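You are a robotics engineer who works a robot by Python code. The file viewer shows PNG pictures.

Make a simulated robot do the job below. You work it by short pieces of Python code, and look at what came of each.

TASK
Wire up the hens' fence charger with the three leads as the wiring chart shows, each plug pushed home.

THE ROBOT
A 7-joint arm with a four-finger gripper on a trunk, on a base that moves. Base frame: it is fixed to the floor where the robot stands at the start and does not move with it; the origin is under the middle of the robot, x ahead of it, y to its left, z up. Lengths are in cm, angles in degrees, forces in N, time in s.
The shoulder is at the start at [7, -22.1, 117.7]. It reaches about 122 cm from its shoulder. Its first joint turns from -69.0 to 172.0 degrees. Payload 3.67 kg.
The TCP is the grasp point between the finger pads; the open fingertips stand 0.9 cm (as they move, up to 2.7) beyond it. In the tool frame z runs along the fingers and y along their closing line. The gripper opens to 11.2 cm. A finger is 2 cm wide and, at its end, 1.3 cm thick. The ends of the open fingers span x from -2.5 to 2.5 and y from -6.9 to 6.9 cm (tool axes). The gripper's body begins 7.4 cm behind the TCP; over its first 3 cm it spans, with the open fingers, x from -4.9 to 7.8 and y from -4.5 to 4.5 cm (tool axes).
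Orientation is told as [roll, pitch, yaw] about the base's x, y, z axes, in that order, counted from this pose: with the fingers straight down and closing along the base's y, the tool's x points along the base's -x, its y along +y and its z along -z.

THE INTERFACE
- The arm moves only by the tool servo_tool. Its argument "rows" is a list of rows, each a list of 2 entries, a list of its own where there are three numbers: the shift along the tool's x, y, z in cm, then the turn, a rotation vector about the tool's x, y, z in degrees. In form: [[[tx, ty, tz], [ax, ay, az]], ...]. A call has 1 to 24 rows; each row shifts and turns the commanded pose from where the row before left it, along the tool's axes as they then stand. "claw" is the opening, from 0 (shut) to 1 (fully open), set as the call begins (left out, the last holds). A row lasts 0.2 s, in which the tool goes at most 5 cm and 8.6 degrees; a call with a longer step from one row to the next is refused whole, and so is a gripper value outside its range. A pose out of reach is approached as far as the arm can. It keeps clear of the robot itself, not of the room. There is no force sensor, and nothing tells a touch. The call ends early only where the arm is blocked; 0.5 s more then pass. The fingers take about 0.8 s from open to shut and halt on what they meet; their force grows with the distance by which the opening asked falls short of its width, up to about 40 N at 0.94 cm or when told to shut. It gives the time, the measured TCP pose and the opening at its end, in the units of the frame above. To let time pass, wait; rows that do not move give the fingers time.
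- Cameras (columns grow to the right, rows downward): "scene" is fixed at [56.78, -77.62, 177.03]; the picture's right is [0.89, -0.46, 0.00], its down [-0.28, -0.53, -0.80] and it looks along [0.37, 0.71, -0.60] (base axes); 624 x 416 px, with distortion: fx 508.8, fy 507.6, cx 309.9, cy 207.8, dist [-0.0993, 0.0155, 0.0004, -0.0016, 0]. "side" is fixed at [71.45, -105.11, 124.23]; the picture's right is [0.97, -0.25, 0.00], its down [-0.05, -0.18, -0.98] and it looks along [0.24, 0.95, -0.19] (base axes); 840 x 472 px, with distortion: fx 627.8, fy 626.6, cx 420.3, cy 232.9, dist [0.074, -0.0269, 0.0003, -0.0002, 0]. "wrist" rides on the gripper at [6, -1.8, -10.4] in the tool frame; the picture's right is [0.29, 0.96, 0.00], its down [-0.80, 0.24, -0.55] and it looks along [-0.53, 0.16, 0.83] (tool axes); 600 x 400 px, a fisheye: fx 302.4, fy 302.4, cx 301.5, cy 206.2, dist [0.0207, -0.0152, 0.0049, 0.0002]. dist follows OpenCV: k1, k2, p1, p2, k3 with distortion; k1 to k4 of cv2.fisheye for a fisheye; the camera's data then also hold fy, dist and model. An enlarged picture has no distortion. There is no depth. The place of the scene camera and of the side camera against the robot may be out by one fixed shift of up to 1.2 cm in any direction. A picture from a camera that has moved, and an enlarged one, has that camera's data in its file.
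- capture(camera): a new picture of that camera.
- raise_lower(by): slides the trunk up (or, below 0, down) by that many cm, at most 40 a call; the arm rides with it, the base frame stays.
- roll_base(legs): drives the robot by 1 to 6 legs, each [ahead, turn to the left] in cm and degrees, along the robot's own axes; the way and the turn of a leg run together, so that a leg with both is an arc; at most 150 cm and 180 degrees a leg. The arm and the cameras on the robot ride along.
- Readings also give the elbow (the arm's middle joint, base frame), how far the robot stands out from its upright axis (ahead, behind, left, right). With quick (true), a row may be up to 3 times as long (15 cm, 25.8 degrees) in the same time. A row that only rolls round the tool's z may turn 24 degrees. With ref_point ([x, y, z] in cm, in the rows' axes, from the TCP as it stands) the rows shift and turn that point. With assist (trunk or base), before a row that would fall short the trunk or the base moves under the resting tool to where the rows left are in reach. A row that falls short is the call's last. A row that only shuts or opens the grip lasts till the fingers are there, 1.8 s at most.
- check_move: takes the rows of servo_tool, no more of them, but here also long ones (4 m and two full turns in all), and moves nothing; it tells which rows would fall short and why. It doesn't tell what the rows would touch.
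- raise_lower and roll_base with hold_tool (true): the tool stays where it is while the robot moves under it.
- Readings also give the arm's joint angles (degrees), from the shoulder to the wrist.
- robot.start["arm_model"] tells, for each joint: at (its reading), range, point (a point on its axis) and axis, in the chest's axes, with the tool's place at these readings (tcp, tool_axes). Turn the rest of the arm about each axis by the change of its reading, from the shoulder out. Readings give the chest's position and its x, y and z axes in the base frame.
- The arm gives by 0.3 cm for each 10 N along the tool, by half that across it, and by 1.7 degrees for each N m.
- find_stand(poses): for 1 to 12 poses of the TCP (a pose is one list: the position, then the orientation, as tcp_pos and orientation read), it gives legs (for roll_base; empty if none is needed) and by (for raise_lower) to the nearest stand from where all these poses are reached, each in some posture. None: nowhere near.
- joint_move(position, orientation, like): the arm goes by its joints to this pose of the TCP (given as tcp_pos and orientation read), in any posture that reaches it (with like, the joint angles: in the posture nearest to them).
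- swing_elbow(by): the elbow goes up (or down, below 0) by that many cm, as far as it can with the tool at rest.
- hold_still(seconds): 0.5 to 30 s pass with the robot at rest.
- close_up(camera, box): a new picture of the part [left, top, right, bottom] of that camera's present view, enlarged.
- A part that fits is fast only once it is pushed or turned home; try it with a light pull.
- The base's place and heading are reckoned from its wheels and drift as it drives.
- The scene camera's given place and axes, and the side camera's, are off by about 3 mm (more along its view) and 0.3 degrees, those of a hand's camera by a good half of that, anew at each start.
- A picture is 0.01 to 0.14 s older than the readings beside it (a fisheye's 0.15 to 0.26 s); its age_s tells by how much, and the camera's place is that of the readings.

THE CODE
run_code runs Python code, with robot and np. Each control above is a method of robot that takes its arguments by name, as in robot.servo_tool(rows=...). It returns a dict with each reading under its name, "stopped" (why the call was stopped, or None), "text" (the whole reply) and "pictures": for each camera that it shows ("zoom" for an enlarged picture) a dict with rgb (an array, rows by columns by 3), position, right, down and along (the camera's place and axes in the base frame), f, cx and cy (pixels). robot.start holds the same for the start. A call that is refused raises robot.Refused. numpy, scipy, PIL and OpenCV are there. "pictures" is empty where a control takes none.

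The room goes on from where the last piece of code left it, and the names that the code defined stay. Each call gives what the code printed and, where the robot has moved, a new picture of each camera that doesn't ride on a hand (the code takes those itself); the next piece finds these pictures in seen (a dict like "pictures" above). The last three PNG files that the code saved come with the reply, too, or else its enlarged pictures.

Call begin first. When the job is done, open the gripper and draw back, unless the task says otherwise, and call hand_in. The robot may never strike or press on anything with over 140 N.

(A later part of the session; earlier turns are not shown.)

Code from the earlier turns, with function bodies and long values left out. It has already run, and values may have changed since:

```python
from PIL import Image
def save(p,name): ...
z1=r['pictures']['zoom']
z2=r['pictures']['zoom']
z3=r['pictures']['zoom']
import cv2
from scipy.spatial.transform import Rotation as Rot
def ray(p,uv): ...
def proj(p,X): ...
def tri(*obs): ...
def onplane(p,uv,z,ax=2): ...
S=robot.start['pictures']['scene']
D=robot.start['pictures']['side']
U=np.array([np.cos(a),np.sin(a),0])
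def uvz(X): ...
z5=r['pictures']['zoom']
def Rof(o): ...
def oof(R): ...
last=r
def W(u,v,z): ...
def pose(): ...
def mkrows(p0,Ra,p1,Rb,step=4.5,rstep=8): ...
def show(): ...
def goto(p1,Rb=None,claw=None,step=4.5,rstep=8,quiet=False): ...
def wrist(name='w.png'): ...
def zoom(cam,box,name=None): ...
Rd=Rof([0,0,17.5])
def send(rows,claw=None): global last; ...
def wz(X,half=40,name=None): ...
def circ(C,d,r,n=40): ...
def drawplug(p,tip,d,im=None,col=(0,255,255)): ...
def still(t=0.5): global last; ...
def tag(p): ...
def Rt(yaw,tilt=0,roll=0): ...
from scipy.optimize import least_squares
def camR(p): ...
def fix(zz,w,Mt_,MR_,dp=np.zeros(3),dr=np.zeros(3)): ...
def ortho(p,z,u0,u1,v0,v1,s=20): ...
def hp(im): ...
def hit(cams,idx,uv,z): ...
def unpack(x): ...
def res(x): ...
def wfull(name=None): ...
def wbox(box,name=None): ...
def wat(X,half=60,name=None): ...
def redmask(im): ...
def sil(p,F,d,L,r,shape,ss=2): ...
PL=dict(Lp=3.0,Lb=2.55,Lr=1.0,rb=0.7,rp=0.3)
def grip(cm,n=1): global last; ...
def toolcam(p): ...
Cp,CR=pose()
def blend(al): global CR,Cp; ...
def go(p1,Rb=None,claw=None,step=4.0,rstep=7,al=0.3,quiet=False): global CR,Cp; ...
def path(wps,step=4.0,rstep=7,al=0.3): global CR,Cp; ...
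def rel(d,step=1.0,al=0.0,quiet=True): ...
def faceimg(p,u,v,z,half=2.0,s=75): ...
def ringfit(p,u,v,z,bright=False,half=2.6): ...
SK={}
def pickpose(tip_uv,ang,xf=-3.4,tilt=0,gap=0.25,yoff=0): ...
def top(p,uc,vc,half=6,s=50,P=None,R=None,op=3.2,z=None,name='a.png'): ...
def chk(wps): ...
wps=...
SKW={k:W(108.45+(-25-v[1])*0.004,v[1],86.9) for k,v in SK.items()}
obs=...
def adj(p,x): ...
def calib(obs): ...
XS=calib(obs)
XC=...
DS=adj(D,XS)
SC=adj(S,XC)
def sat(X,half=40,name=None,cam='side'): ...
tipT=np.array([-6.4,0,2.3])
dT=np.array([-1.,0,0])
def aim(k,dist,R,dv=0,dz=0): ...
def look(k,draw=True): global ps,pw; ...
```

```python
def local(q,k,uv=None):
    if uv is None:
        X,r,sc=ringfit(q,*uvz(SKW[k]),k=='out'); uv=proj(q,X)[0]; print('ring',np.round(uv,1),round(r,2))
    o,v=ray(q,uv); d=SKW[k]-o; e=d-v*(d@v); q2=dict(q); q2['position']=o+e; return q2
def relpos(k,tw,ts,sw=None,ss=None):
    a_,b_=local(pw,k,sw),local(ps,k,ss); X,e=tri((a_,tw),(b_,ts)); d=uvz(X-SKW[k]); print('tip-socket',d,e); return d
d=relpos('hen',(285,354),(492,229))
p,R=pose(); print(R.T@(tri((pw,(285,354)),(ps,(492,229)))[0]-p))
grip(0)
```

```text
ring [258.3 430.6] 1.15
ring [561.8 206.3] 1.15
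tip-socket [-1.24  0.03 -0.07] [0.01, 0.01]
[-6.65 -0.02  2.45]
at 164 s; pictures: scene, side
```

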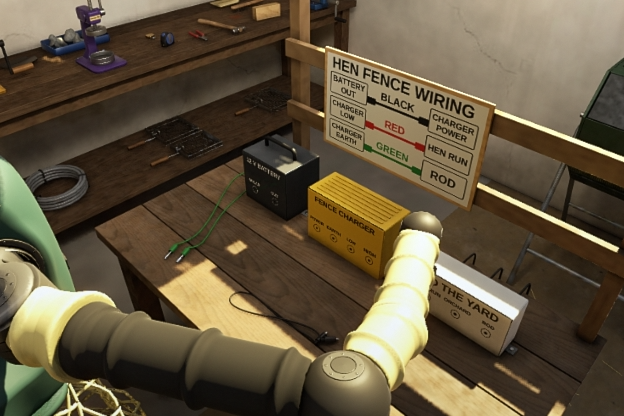

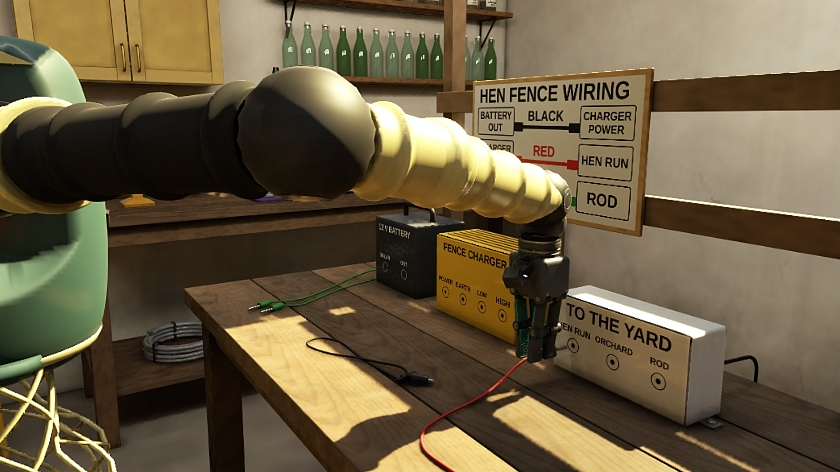

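```python
tipT=np.array([-6.6,0,2.42])
rel((0.95,-0.03,0.07),step=.4); still(); show(); look('hen',False)
```

```text
uvz [101.73 -51.99  89.35] ori [-0.1, 0.0, 17.5] open 1.39 J [105.3, 65.8, 63.1, 94.4, 95.1, 76.8, -154.2] elb [ 57.89 -68.68 122.3 ] stop None
at 165 s; pictures: scene, side, a.png, b.png
```

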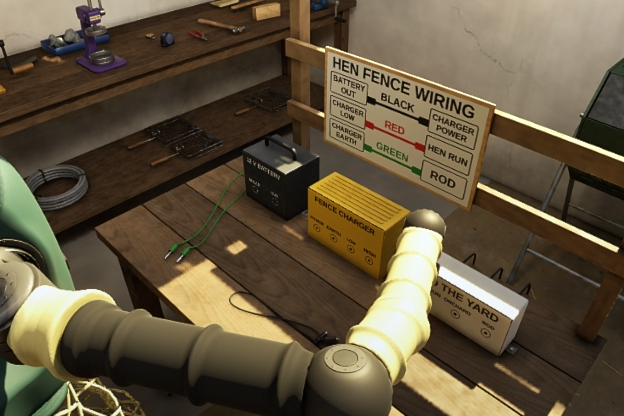

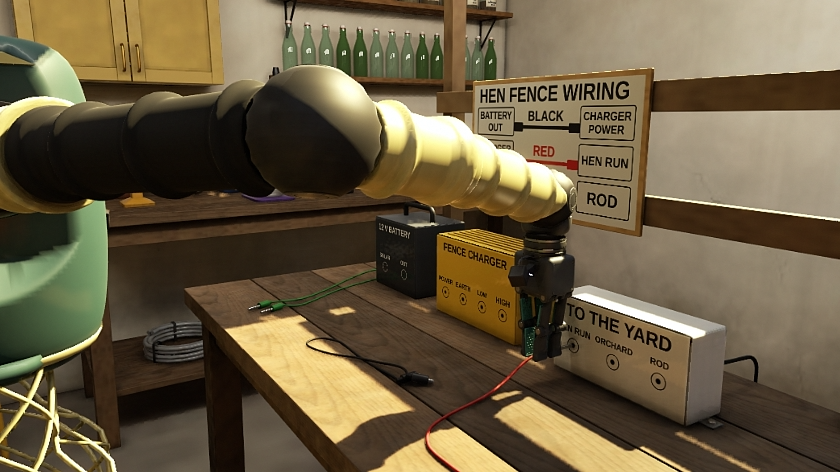

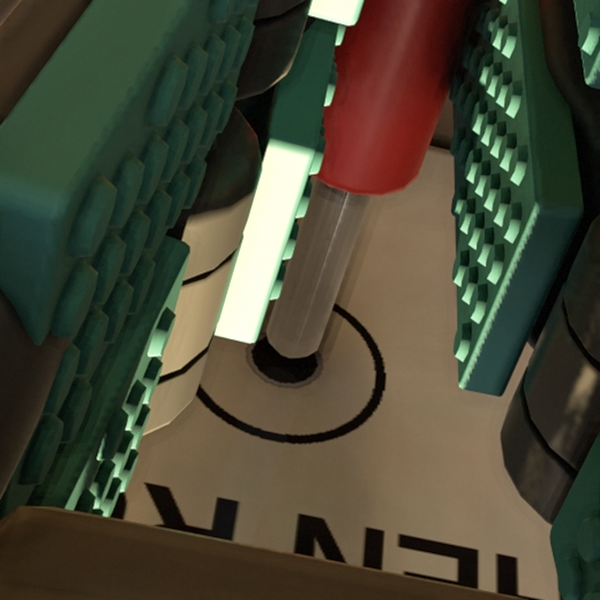

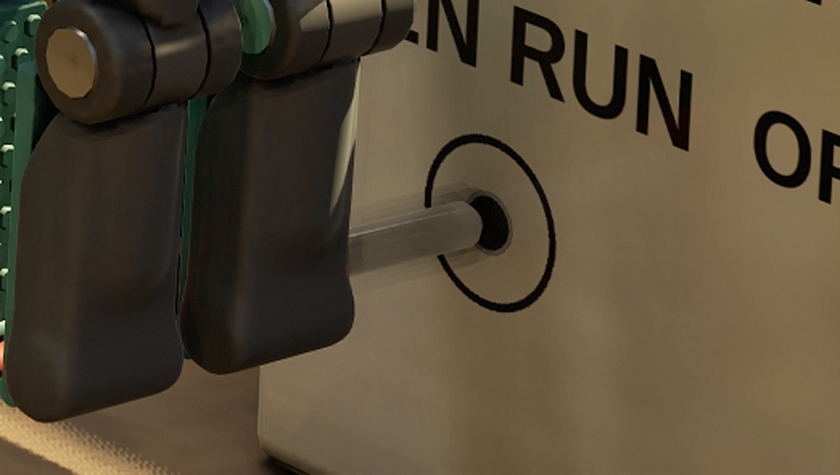

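```python
def push(total,st=.3,lim=.35,dirv=(1,0,0)):
    e0=uvz(Cp-pose()[0]); n=int(np.ceil(total/st-1e-6)); st=total/n
    for i in range(n):
        rel(np.array(dirv)*st); e=uvz(Cp-pose()[0]); print(np.round(uvz(Cp),2),'lag',np.round(e-e0,2),last['orientation'],last['opening'])
        if (e-e0)@np.array(dirv)>lim or last['stopped']: break
push(2.4); still(); look('hen',False)
```

```text
[101.91 -52.01  89.25] lag [ 0.1  -0.06  0.06] [-0.1, 0.1, 17.5] 1.39
[102.21 -52.01  89.25] lag [ 0.01 -0.12 -0.01] [-0.1, 0.1, 17.5] 1.39
[102.51 -52.01  89.25] lag [ 0.15 -0.02  0.02] [-0.1, 0.2, 17.5] 1.39
[102.81 -52.01  89.25] lag [ 0.09 -0.06  0.01] [-0.1, 0.2, 17.5] 1.39
[103.11 -52.01  89.25] lag [ 0.15 -0.03 -0.05] [0.0, 0.2, 17.5] 1.39
[103.41 -52.01  89.25] lag [0.18 0.11 0.01] [-0.1, 0.2, 17.5] 1.39
[103.71 -52.01  89.25] lag [0.35 0.2  0.06] [-0.2, 0.3, 17.4] 1.39
[104.01 -52.01  89.25] lag [0.4  0.07 0.15] [-0.1, 0.4, 17.5] 1.39
at 169 s; pictures: scene, side, a.png, b.png
```

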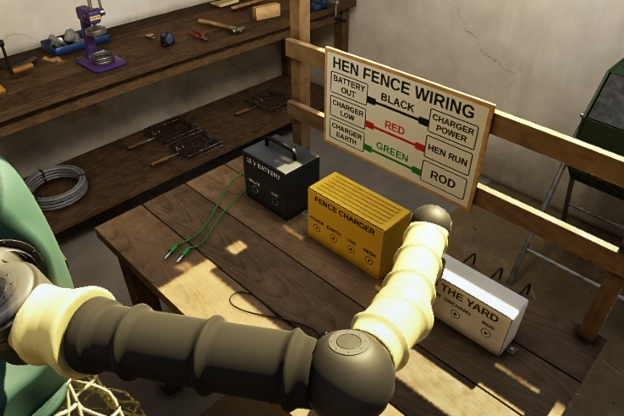

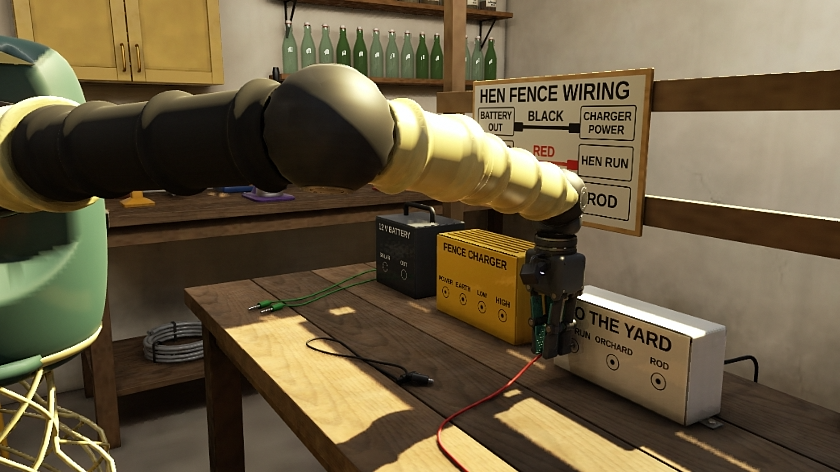

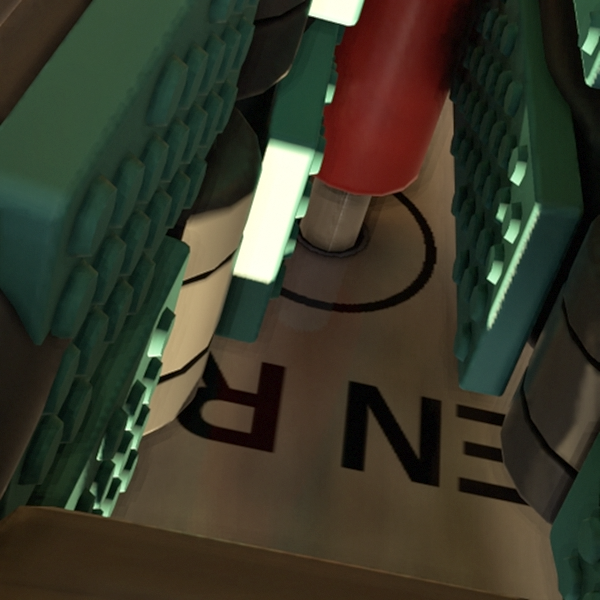

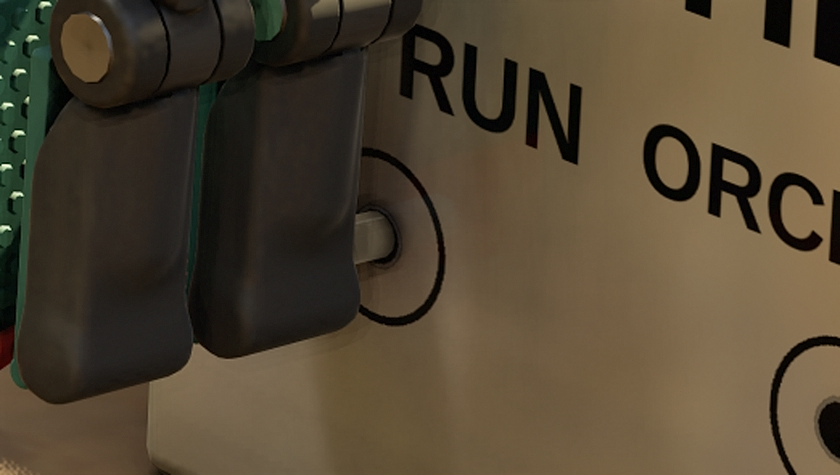

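```python
push(1.8,st=.2,lim=.45); still(); show(); look('hen',False)
```

```text
[104.21 -52.01  89.25] lag [ 0.18 -0.11 -0.02] [-0.1, 0.4, 17.5] 1.39
[104.41 -52.01  89.25] lag [ 0.21 -0.06 -0.1 ] [-0.1, 0.5, 17.5] 1.39
[104.61 -52.01  89.25] lag [ 0.03 -0.04 -0.17] [-0.1, 0.4, 17.5] 1.39
[104.81 -52.01  89.25] lag [ 0.2  -0.08 -0.08] [-0.1, 0.4, 17.5] 1.39
[105.01 -52.01  89.25] lag [ 0.05 -0.06 -0.09] [-0.1, 0.4, 17.4] 1.39
[105.21 -52.01  89.25] lag [-0.01 -0.12 -0.2 ] [-0.1, 0.4, 17.5] 1.39
[105.41 -52.01  89.25] lag [ 0.22 -0.12 -0.1 ] [-0.2, 0.4, 17.4] 1.39
[105.61 -52.01  89.25] lag [ 0.4  -0.11 -0.11] [-0.1, 0.6, 17.5] 1.39
[105.81 -52.01  89.25] lag [ 0.59 -0.11 -0.11] [-0.2, 0.9, 17.5] 1.39
uvz [104.96 -51.94  89.3 ] ori [-0.2, 1.0, 17.5] open 1.39 J [104.1, 61.6, 63.2, 88.1, 97.6, 77.0, -156.8] elb [ 61.32 -67.04 122.23] stop None
at 174 s; pictures: scene, side, a.png, b.png
```

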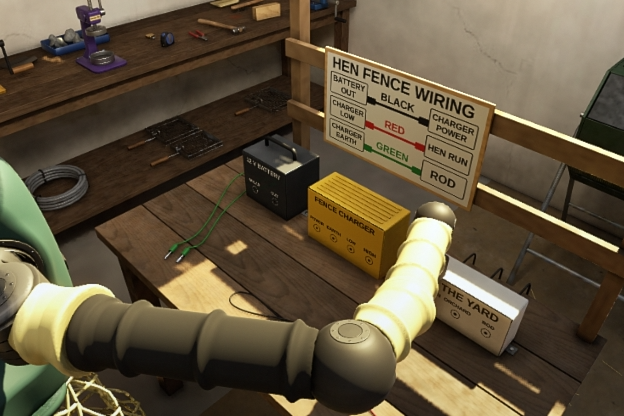

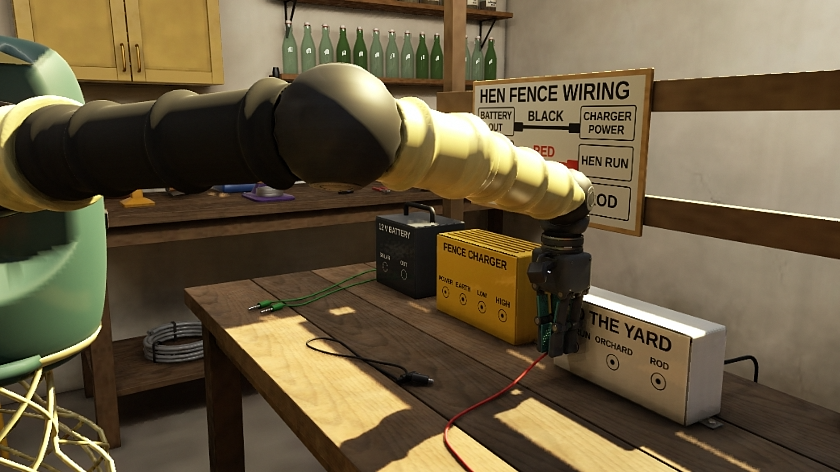

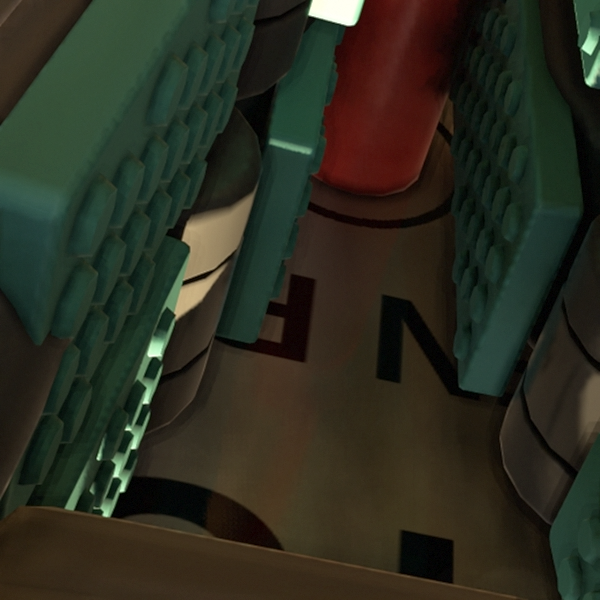

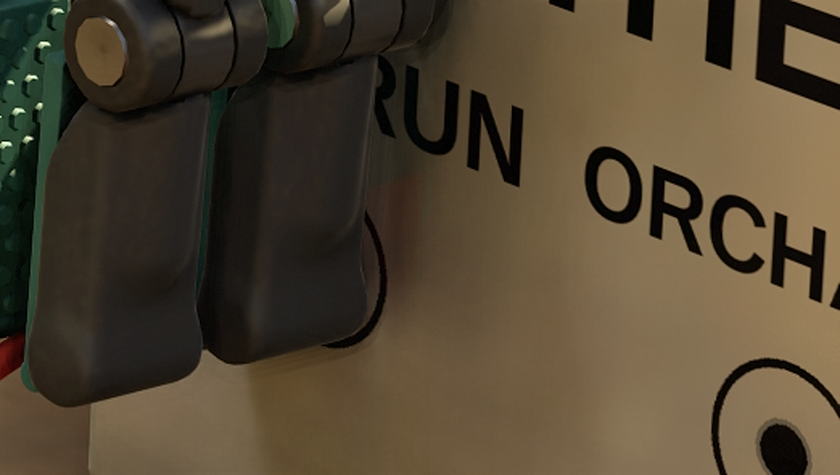

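```python
rel((-.8,0,0),step=.3); show()
rel((-.25,0,0),step=.3); still(); show()
rel((.9,0,0),step=.3); show()
rel((-.65,0,0),step=.3); grip(3.2); still()
rel((-1,0,4),step=1); rel((-5,0,2),step=2); grip(11.2); still(); show()
def inspect(k):
    global pw,ps
    pw=wat(SKW[k]-U*1.3,45); ps=sat(SKW[k]-U*1.3,30)
    for q,n in ((pw,'a.png'),(ps,'b.png')):
        im=(255*(q['rgb']/255.)**.7).astype(np.uint8); Image.fromarray(im).save(n)
inspect('hen')
```

```text
uvz [104.95 -51.91  89.26] ori [-0.3, 0.5, 17.4] open 1.39 J [104.3, 62.0, 63.1, 88.9, 97.0, 76.6, -156.2] elb [ 61.01 -67.02 122.81] stop None
uvz [104.74 -51.95  89.24] ori [-0.2, 0.1, 17.4] open 1.39 J [104.4, 62.3, 63.1, 89.3, 96.8, 76.3, -156.0] elb [ 60.47 -67.2  122.57] stop None
uvz [104.76 -51.98  89.29] ori [0.0, 0.7, 17.6] open 1.39 J [104.1, 61.7, 63.1, 88.3, 97.6, 76.6, -156.9] elb [ 61.14 -67.03 122.36] stop None
uvz [ 98.93 -52.03  95.34] ori [0.0, -0.3, 17.9] open 11.23 J [109.5, 69.4, 65.1, 99.0, 95.5, 82.2, -153.4] elb [ 54.79 -70.15 123.57] stop None
at 183 s; pictures: scene, side, a.png, b.png
```

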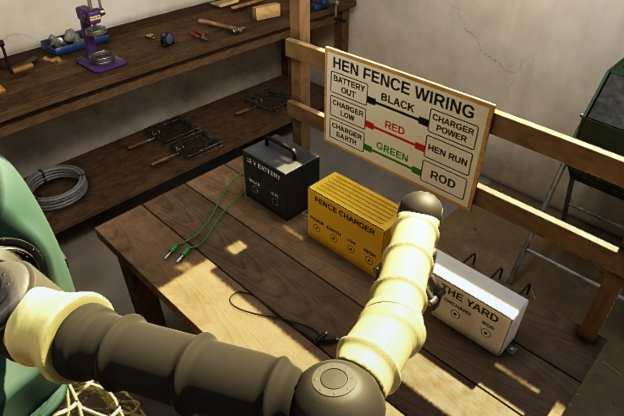

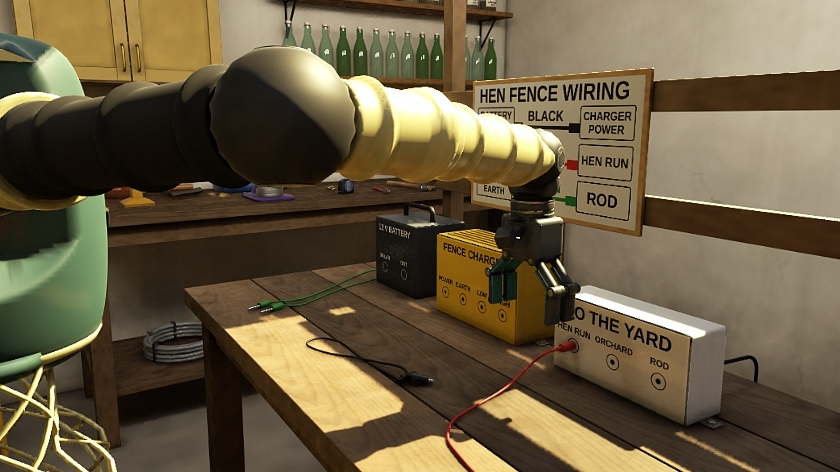

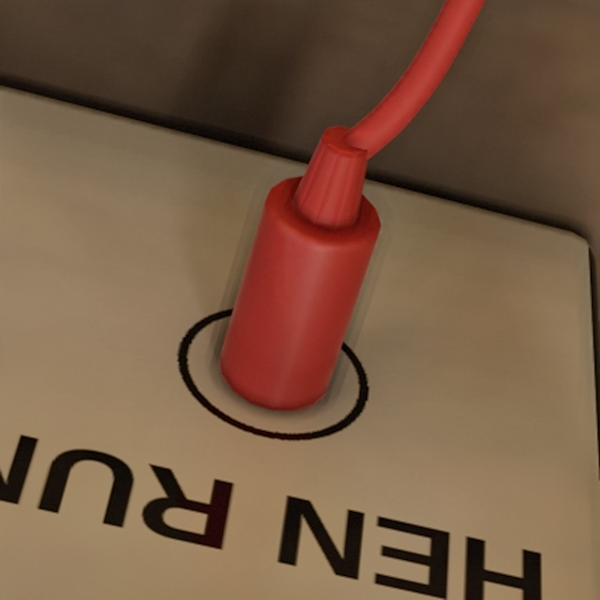

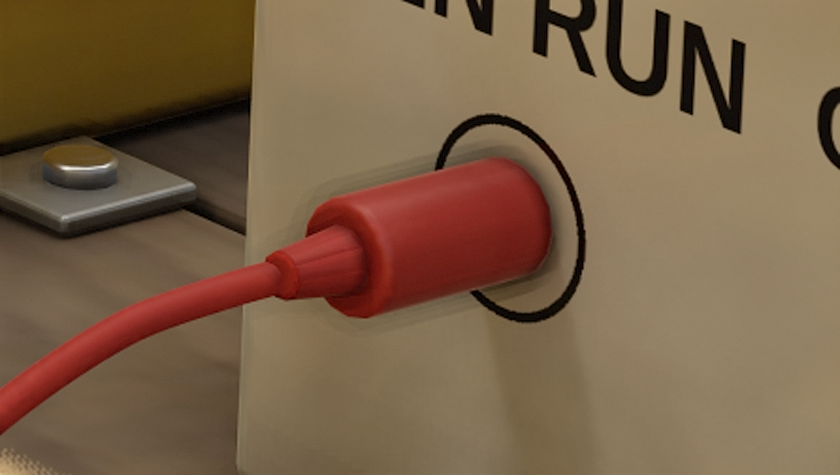

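```python
def chkpath(wps,**kw):
    if chk(wps): return path(wps,**kw)
    return False
KB=W(85.5,-43,82.7)
chkpath([(W(92,-46,96),Rt(0)),(W(82,-41,92),Rt(-20))]); still()
ka=wat(KB,90,'a.png')
chkpath([(W(88,-43,93),Rt(-130))]); still()
kb=wat(KB,90,'b.png')
ks=sat(KB,35,'c.png')
```

```text
every row is in reach
uvz [ 81.78 -41.08  92.01] ori [-0.2, -0.6, -19.9] open 11.23 J [111.4, 79.3, 62.3, 127.9, 88.3, 82.5, -95.5] elb [ 46.4  -73.23 120.78] stop None
every row is in reach
uvz [ 88.05 -42.96  92.94] ori [0.0, -0.1, -130.1] open 11.23 J [111.8, 74.6, 62.1, 118.9, 91.7, 81.4, 9.6] elb [ 50.28 -71.93 122.6 ] stop None
at 189 s; pictures: scene, side, a.png, b.png, c.png
```

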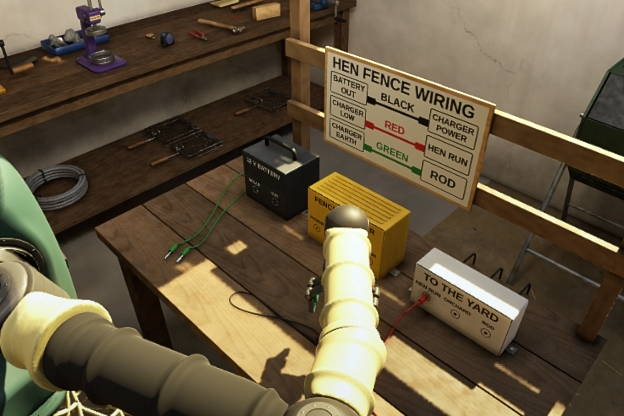

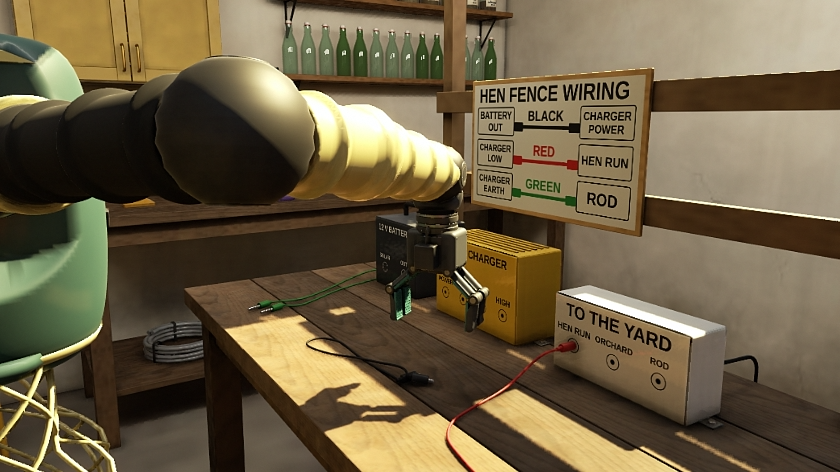

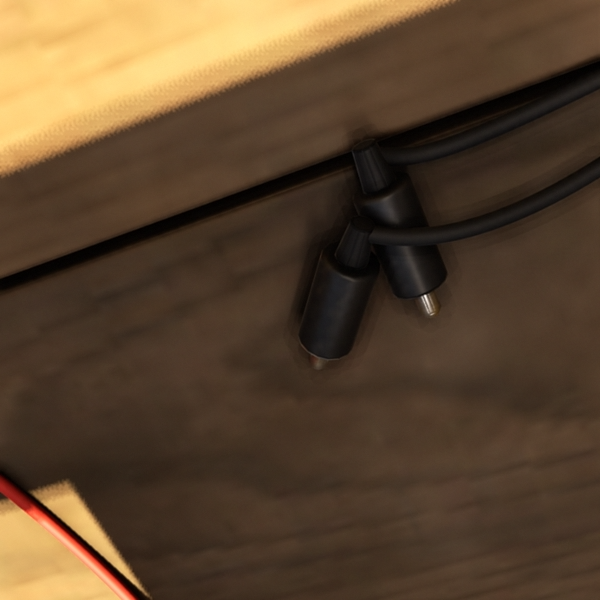

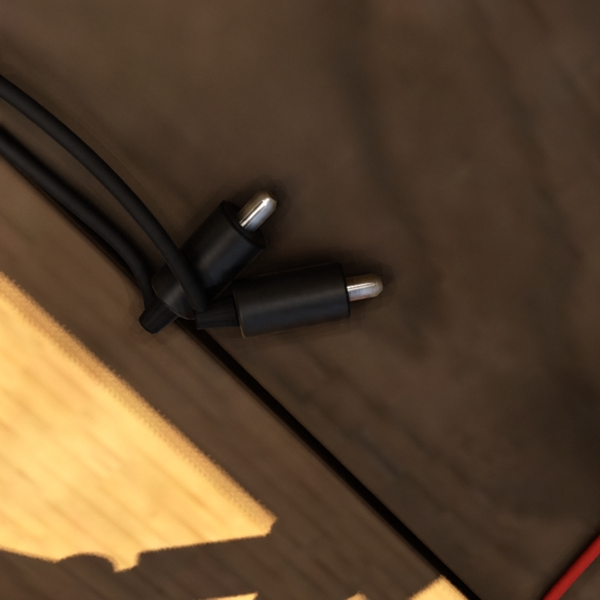

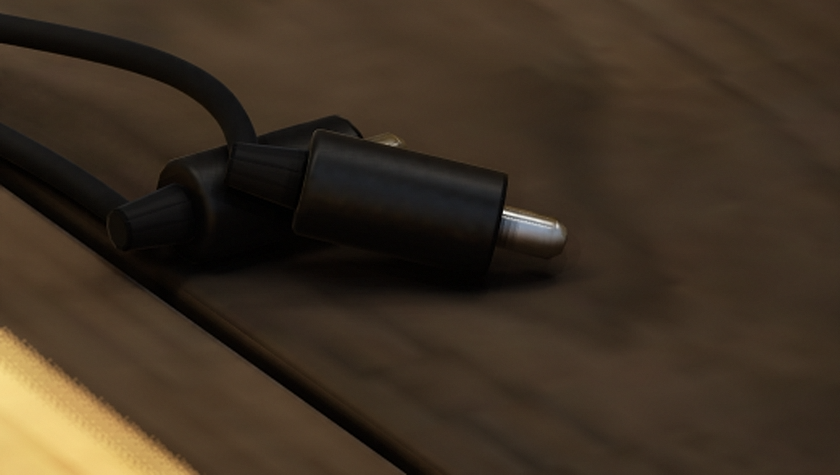

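```python
KP={}
for n,o in dict(k1t=[(ka,(319,363)),(kb,(382,285)),(ks,(563,240))],k1e=[(ka,(361,222)),(kb,(197,319)),(ks,(231,165))],k2t=[(ka,(431,312)),(kb,(273,198))],k2e=[(ka,(364,146)),(kb,(146,326)),(ks,(119,229))],k1f=[(kb,(347,290)),(ks,(497,228))],k1b=[(kb,(238,308)),(ks,(305,182))]).items():
    X,e=tri(*o); KP[n]=X; print(n,uvz(X),e)
for k in ('k1','k2'):
    d=uvz(KP[k+'t']-KP[k+'e']); print(np.linalg.norm(d),np.degrees(np.arctan2(d[1],d[0])),np.degrees(np.arcsin(d[2]/np.linalg.norm(d))))
print(np.linalg.norm(KP['k1t']-KP['k1f']),np.linalg.norm(KP['k1b']-KP['k1f']))
Image.fromarray(np.hstack([top(ka,85,-42,name=None),top(kb,85,-42,name=None)])).save('a.png')
```

```text
k1t [ 87.37 -43.32  82.26] [0.14, 0.0, 0.14]
k1e [ 83.75 -40.9   83.25] [0.14, 0.04, 0.15]
k2t [ 86.81 -40.18  82.25] [0.01, 0.01]
k2e [ 82.38 -40.32  82.51] [0.11, 0.07, 0.14]
k1f [ 86.74 -42.84  82.49] [0.04, 0.04]
k1b [ 84.68 -41.37  83.07] [0.07, 0.07]
4.463937317310532 -33.85178310068193 -12.81420423018612
4.441210599385968 1.8339747471379593 -3.374438421396565
0.82328063010797 2.602206570052806
at 189 s; pictures: a.png
```

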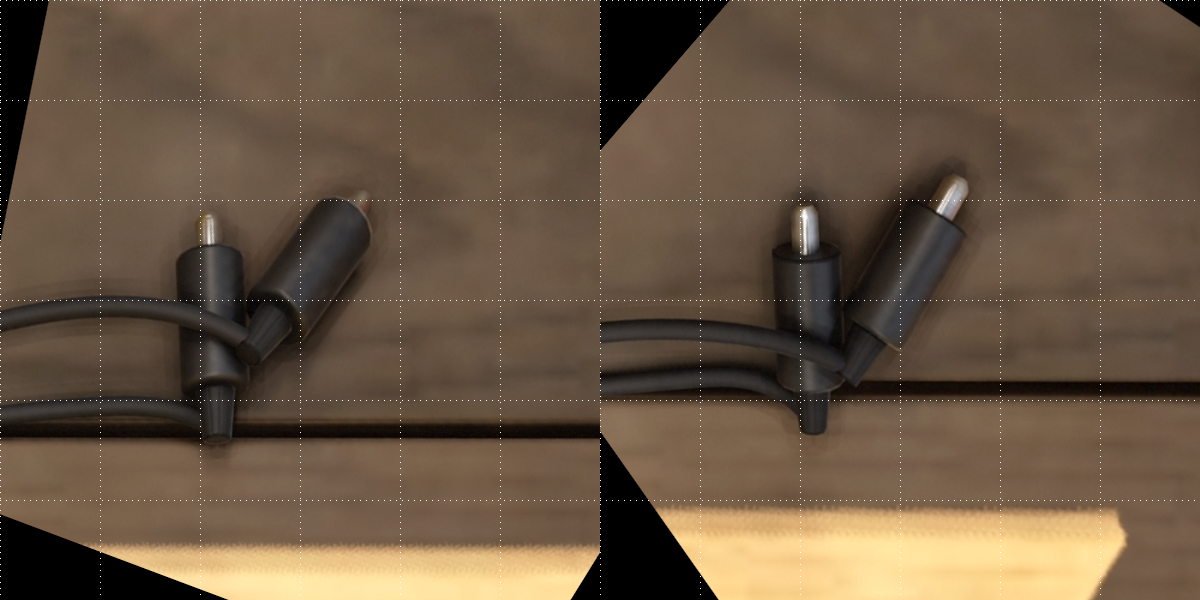

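```python
PLR=dict(PL); PL=dict(Lp=0.88,Lb=2.58,Lr=1.0,rb=0.7,rp=0.25)
P,R=pickpose((87.42,-43.35),-34,xf=1.3,gap=.2)
chkpath([(P+[0,0,5],R)]); grip(5); still()
p=wbox([190,70,400,280]); top(p,86,-42,P=P,R=R,op=2.6,z=82.7)
```

```text
every row is in reach
uvz [ 87.68 -43.58  90.01] ori [0.3, 0.0, -16.2] open 11.23 J [108.2, 75.2, 62.2, 118.7, 89.1, 78.7, -104.6] elb [ 49.62 -72.16 121.36] stop None
at 194 s; pictures: scene, side, a.png
```

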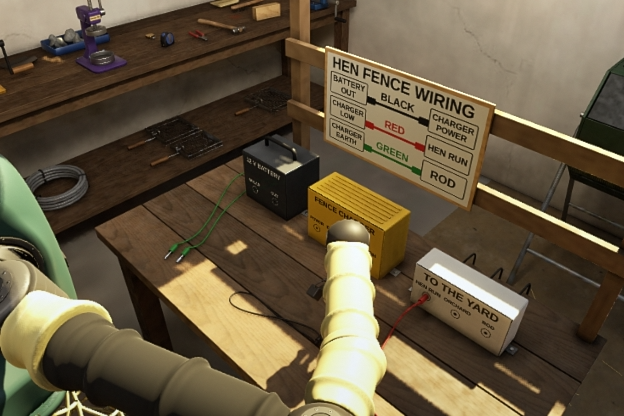

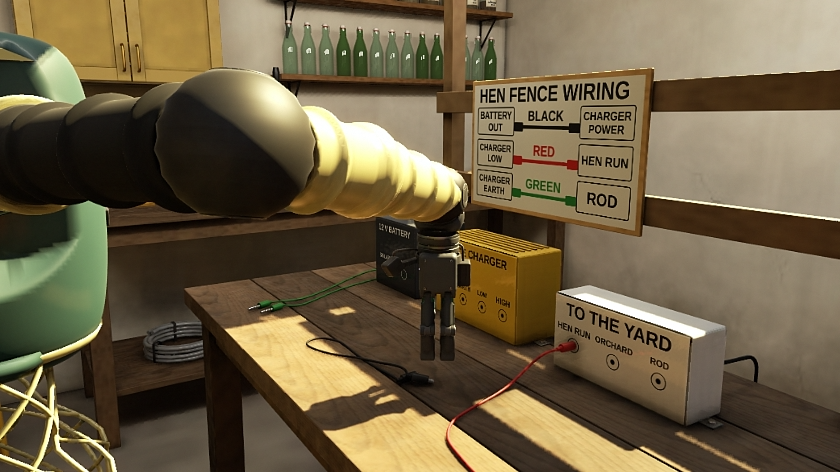

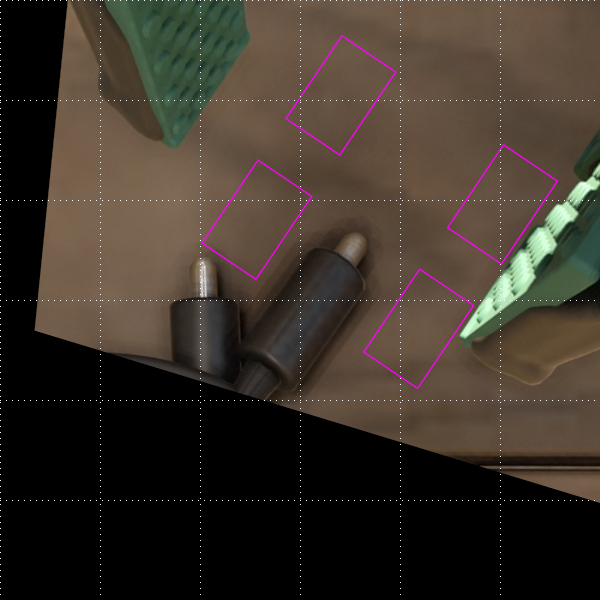

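```python
P,R=pickpose((87.35,-43.3),-34,xf=1.35,gap=.2)
go(P+[0,0,2],R,claw=2.4,step=1); go(P,R,step=.7,al=0)
grip(0.8,2); still(); show()
rel((0,0,6),step=1); still(); show()
wbox([200,60,400,260],'a.png')
```

```text
uvz [ 87.79 -43.68  86.86] ori [-0.1, 0.2, -16.2] open 2.35 J [106.4, 74.4, 60.4, 118.0, 87.5, 76.0, -104.3] elb [ 50.83 -71.67 121.05] stop None
uvz [ 87.72 -43.53  85.  ] ori [-0.2, 0.2, -16.2] open 2.35 J [105.4, 74.0, 59.7, 117.7, 86.7, 74.6, -104.1] elb [ 51.37 -71.81 120.49] stop None
uvz [ 87.75 -43.51  84.84] ori [-0.2, 0.3, -16.7] open 1.41 J [105.4, 74.1, 59.7, 117.7, 86.7, 74.5, -103.6] elb [ 51.37 -71.81 120.49] stop None
uvz [ 87.71 -43.55  90.81] ori [-0.2, 0.3, -16.7] open 1.41 J [110.4, 75.1, 61.5, 118.7, 90.5, 80.1, -104.4] elb [ 50.14 -71.81 121.54] stop None
at 200 s; pictures: scene, side, a.png
```

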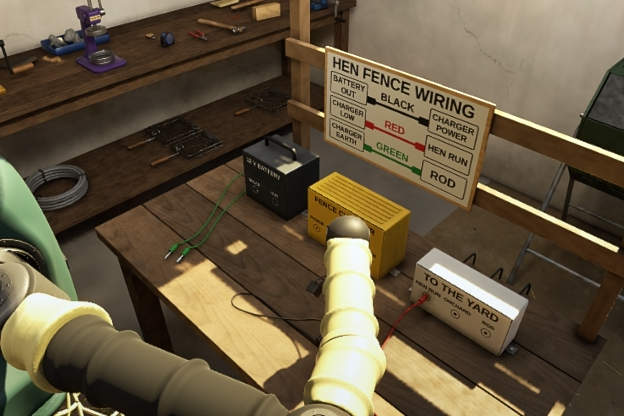

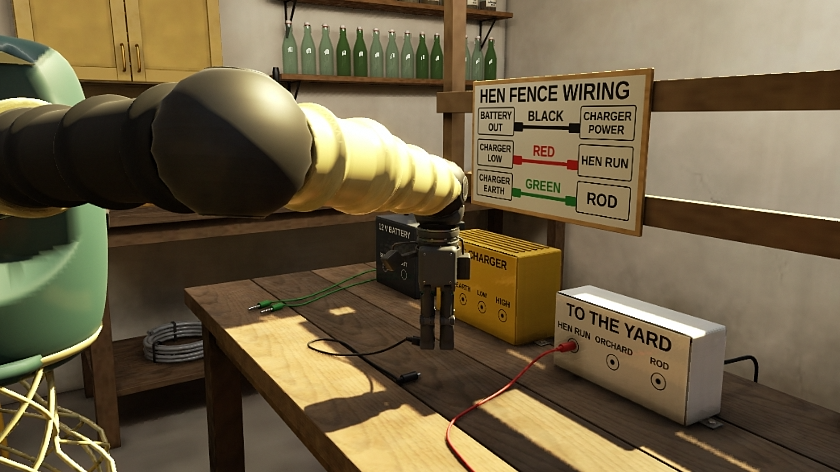

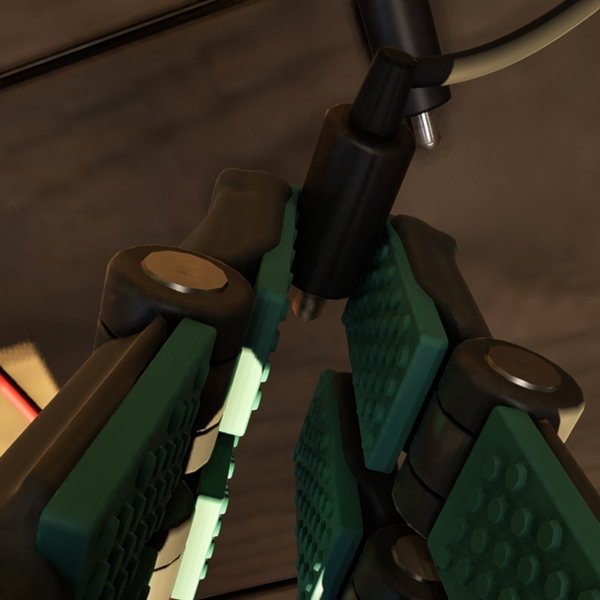

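```python
chkpath([(W(92,-28,93),Rt(0)),(W(93,-12,91),Rt(20)),(W(97,-5,87),Rt(32)),(W(100,-4,85.6),Rt(32)),(W(100.5,-3.9,85.0),Rt(32))],step=2)
still(); wrist('w.png'); zoom('side',[290,260,470,400],'b.png');
```

```text
every row is in reach
uvz [100.46  -3.96  85.07] ori [0.0, -0.1, 31.9] open 1.41 J [97.7, 29.0, 68.5, 101.3, 93.3, 71.3, -124.8] elb [ 81.15 -45.51 122.08] stop None
at 207 s; pictures: scene, side, w.png, b.png
```

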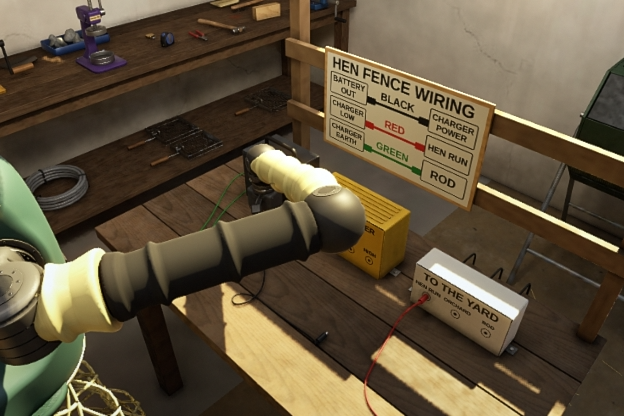

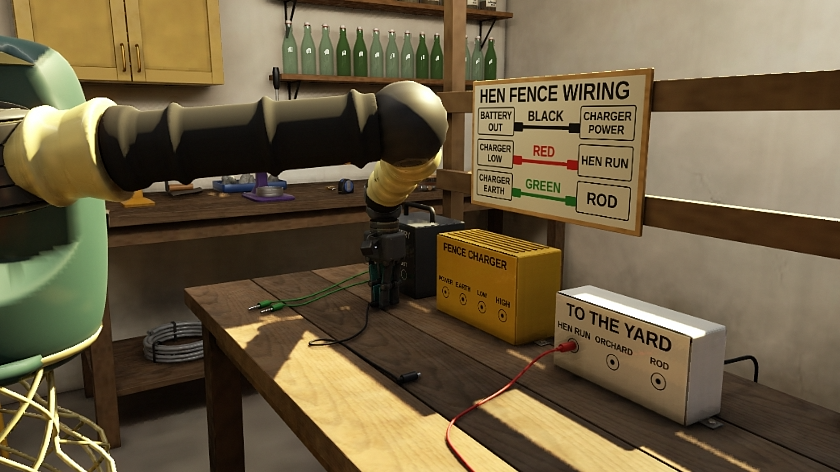

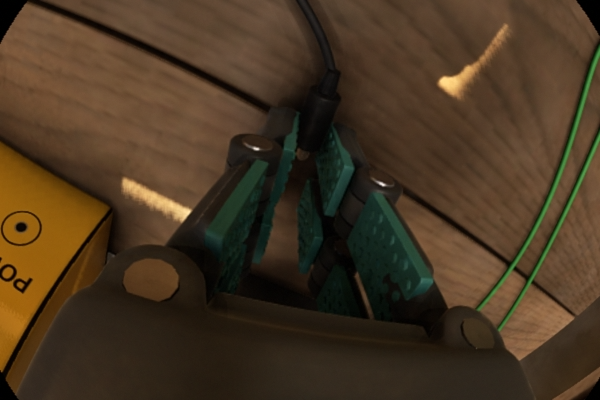

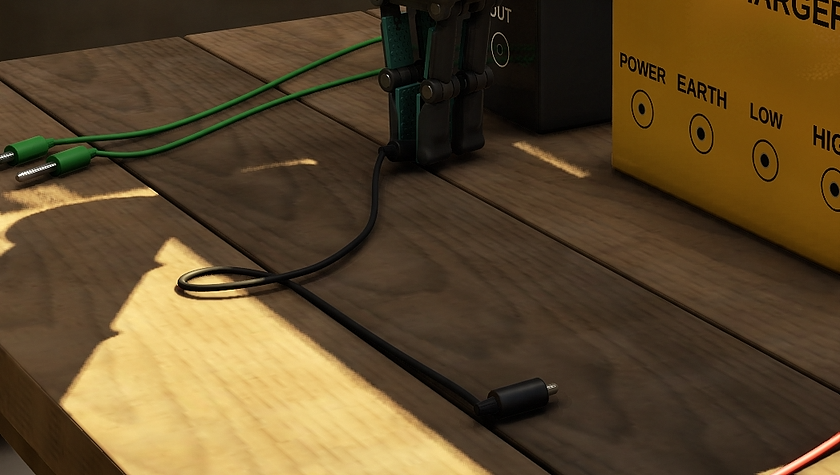

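```python
rel((0,0,-.1)); grip(2.6); still(); rel((0,0,4),step=1); grip(6)
go(W(94.5,-5.5,89),Rt(32)); still()
p=wbox([190,70,400,280],'b.png'); top(p,96,-5);
```

```text
uvz [94.36 -5.62 89.16] ori [0.0, -0.2, 31.9] open 5.96 J [100.6, 33.6, 69.2, 111.6, 92.8, 72.8, -119.4] elb [ 79.1  -48.99 125.43] stop None
at 212 s; pictures: scene, side, b.png, a.png
```

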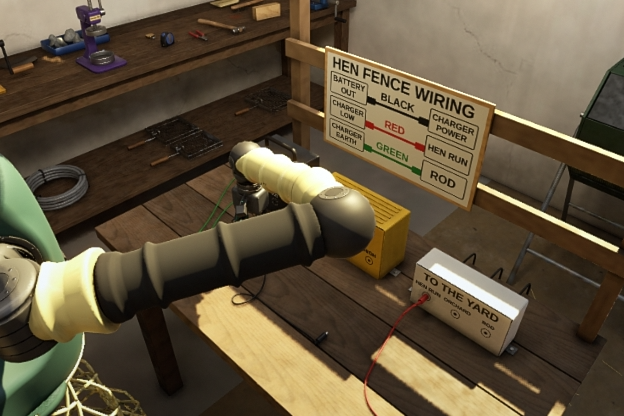

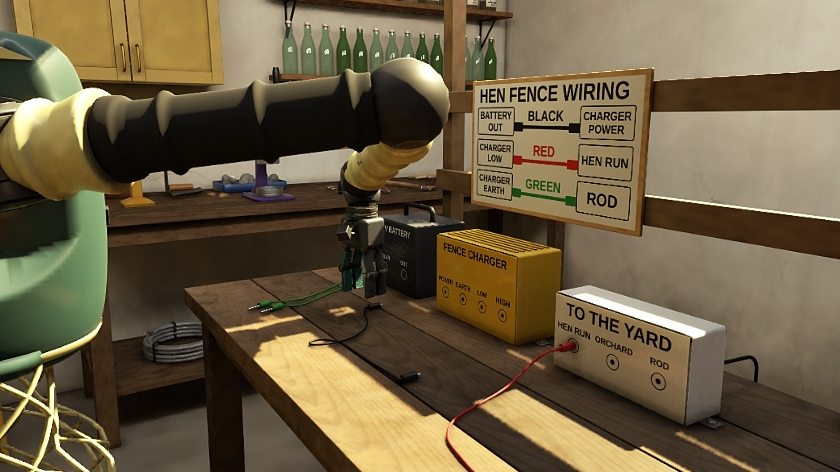

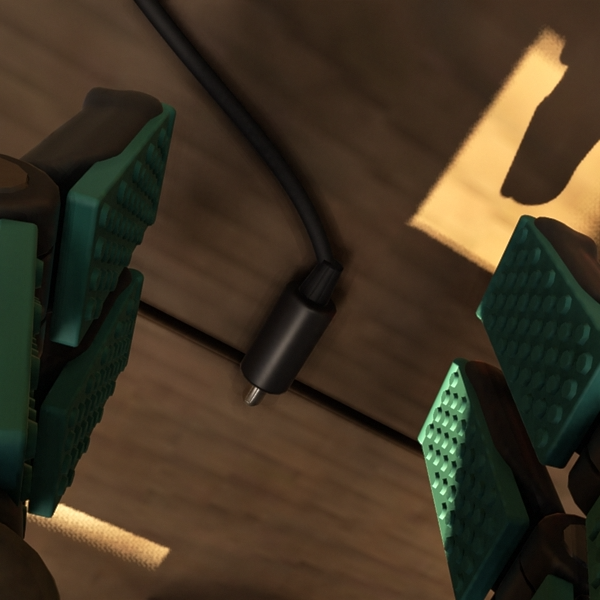

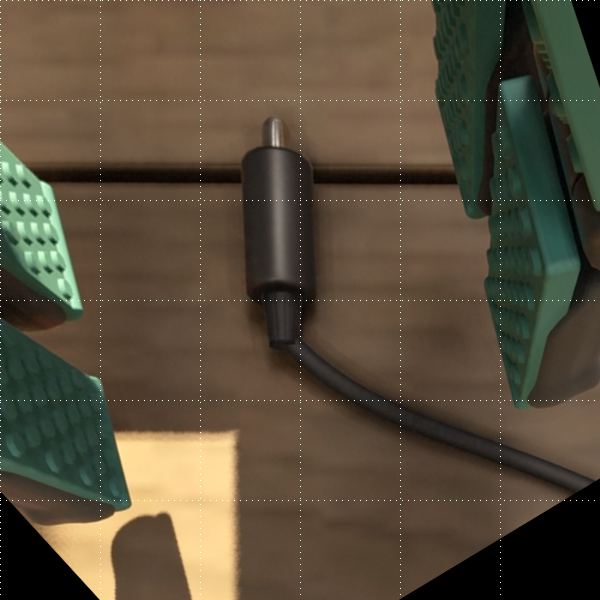

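```python
def pick(tip,ang,xf,tilt=0,gap=.2,op=2.6,sq=0,yoff=0):
    P,R=pickpose(tip,ang,xf=xf,tilt=tilt,gap=gap,yoff=yoff)
    go(P+[0,0,2.5],R,claw=op,step=2); go(P,R,step=.7,al=0)
    if yoff: go(pickpose(tip,ang,xf=xf,tilt=tilt,gap=gap)[0],R,claw=2.0,step=.2,al=0)
    grip(sq,2); still(); show()
pick((99.64,-4.48),2.3,0.6,sq=.8)
rel((0,0,1.0))
P,R=pickpose((98.5,-0.7),52,xf=.6,gap=.2)
chkpath([(P+[0,0,1],R)],step=1,rstep=6); go(P,R,step=.5,al=0)
grip(2.6); still(); rel((0,0,4),step=1); grip(6)
P,R=pickpose((98.5,-0.7),52,xf=-3.8,tilt=4)
go(P+[0,0,4],R); still()
p=wbox([190,70,400,280],'b.png'); top(p,95,-4,P=P,R=R,op=2.6);
```

```text
uvz [99.47 -4.48 87.3 ] ori [0.0, 0.4, 20.2] open 2.53 J [99.1, 30.3, 69.1, 103.5, 94.4, 72.4, -112.5] elb [ 80.33 -46.53 123.73] stop None
uvz [99.4  -4.46 84.81] ori [0.0, 0.0, 19.8] open 2.53 J [97.8, 29.8, 67.9, 103.0, 92.8, 71.0, -111.7] elb [ 80.95 -45.82 122.67] stop None
uvz [99.4  -4.48 84.82] ori [0.0, 0.1, 19.8] open 1.39 J [97.8, 29.8, 67.9, 103.0, 92.8, 71.0, -111.7] elb [ 80.95 -45.82 122.67] stop None
every row is in reach
uvz [98.25 -0.9  85.82] ori [0.1, 0.1, 69.4] open 1.39 J [97.4, 26.9, 69.5, 103.0, 92.9, 72.1, -158.2] elb [ 81.89 -43.64 122.72] stop None
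uvz [98.3  -0.95 84.89] ori [-0.1, 0.1, 69.2] open 1.39 J [96.8, 26.8, 69.1, 102.8, 92.3, 71.5, -158.1] elb [ 82.09 -43.32 122.33] stop None
uvz [95.39 -4.39 89.19] ori [-0.2, -4.2, 69.3] open 5.97 J [100.7, 34.0, 70.1, 111.6, 91.4, 70.1, -156.4] elb [ 79.16 -49.27 124.6 ] stop None
at 224 s; pictures: scene, side, b.png, a.png
```

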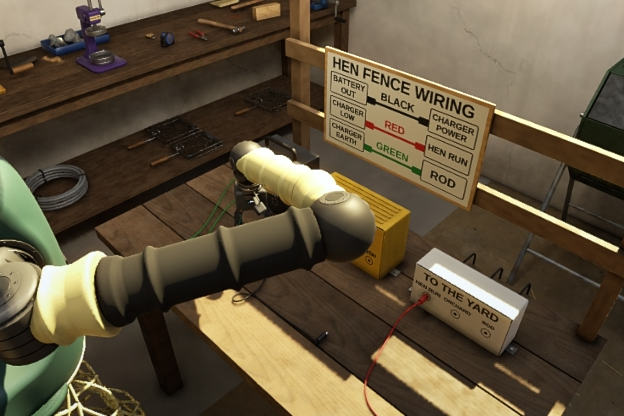

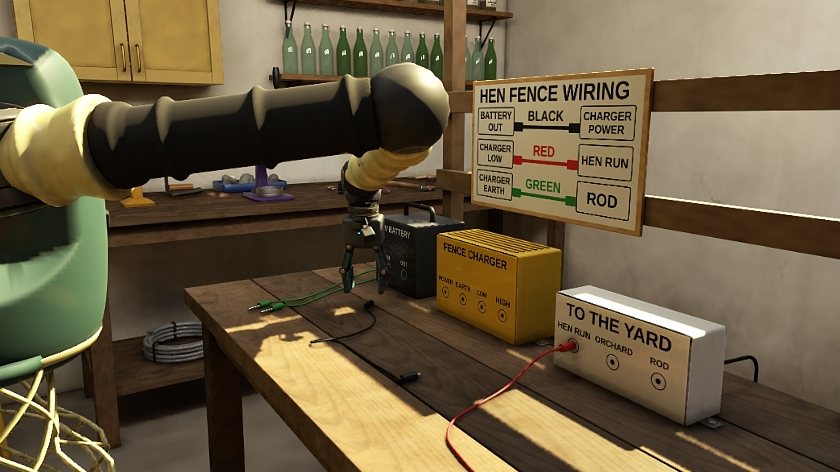

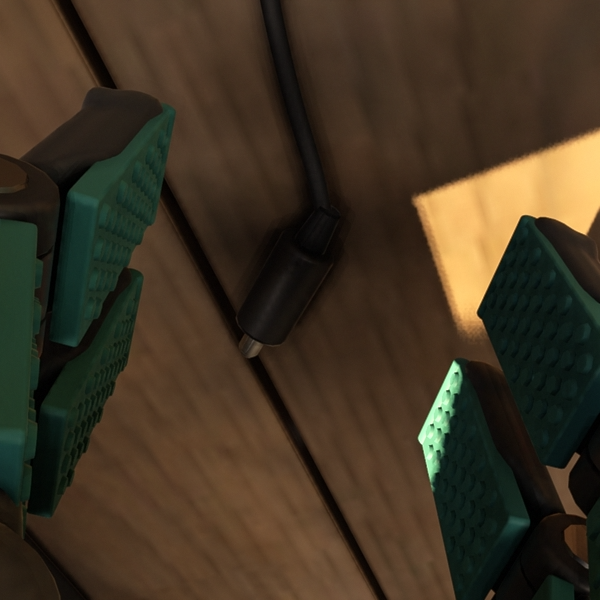

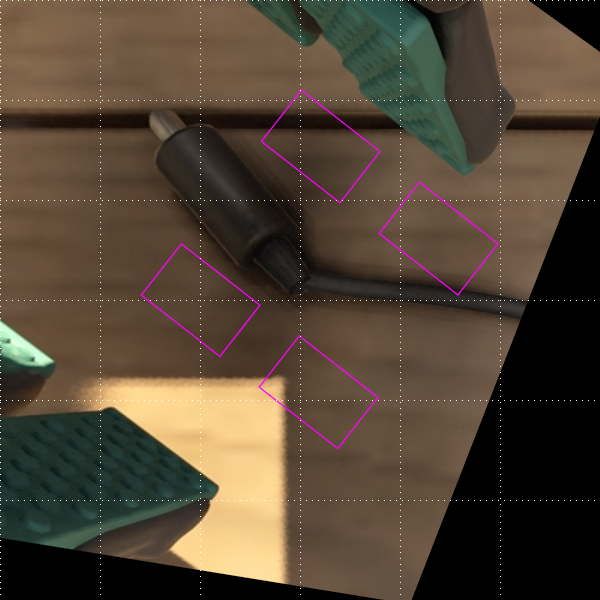

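```python
def land(tip,ang,xf,tilt=0,gap=.1,op=3,yoff=0):
    P,R=pickpose(tip,ang,xf=xf,tilt=tilt,gap=gap,yoff=yoff)
    go(P+[0,0,2.0],R,claw=op,step=2); go(P+[0,0,.8],R,step=.6,quiet=True); go(P,R,step=.4,al=0)
    if yoff: go(pickpose(tip,ang,xf=xf,tilt=tilt,gap=gap)[0],R,step=.25,al=0)
    if op>2.6: grip(2.2)
    still()
def handview(name='a.png',xf=-3.8,tilt=0):
    p=wbox([220,110,380,270]); im=(255*(p['rgb']/255.)**.65).astype(np.uint8); q=toolcam(p); h=last['opening']/2
    Image.fromarray(im).save(name); return p
land((98.7,-1.12),40.5,-3.8,tilt=4,gap=.08,op=4.2,yoff=-1.0)
p=handview('b.png'); Pq,Rq=pose(); top(p,96,-3,half=4,s=75,P=Pq,R=Rq,op=2.2);
```

```text
uvz [95.66 -5.04 87.01] ori [0.2, -4.0, 58.2] open 4.2 J [98.0, 34.0, 69.6, 111.0, 88.3, 69.6, -145.1] elb [ 79.09 -49.29 122.9 ] stop None
uvz [95.68 -5.05 84.96] ori [0.1, -3.9, 57.8] open 4.16 J [96.9, 33.7, 68.6, 110.4, 87.0, 68.3, -144.5] elb [ 79.09 -49.22 122.2 ] stop None
uvz [95.1  -4.2  84.83] ori [0.1, -3.9, 57.8] open 4.22 J [96.9, 33.0, 68.6, 111.0, 86.7, 68.3, -143.2] elb [ 79.73 -48.71 122.27] stop None
at 228 s; pictures: scene, side, b.png, a.png
```

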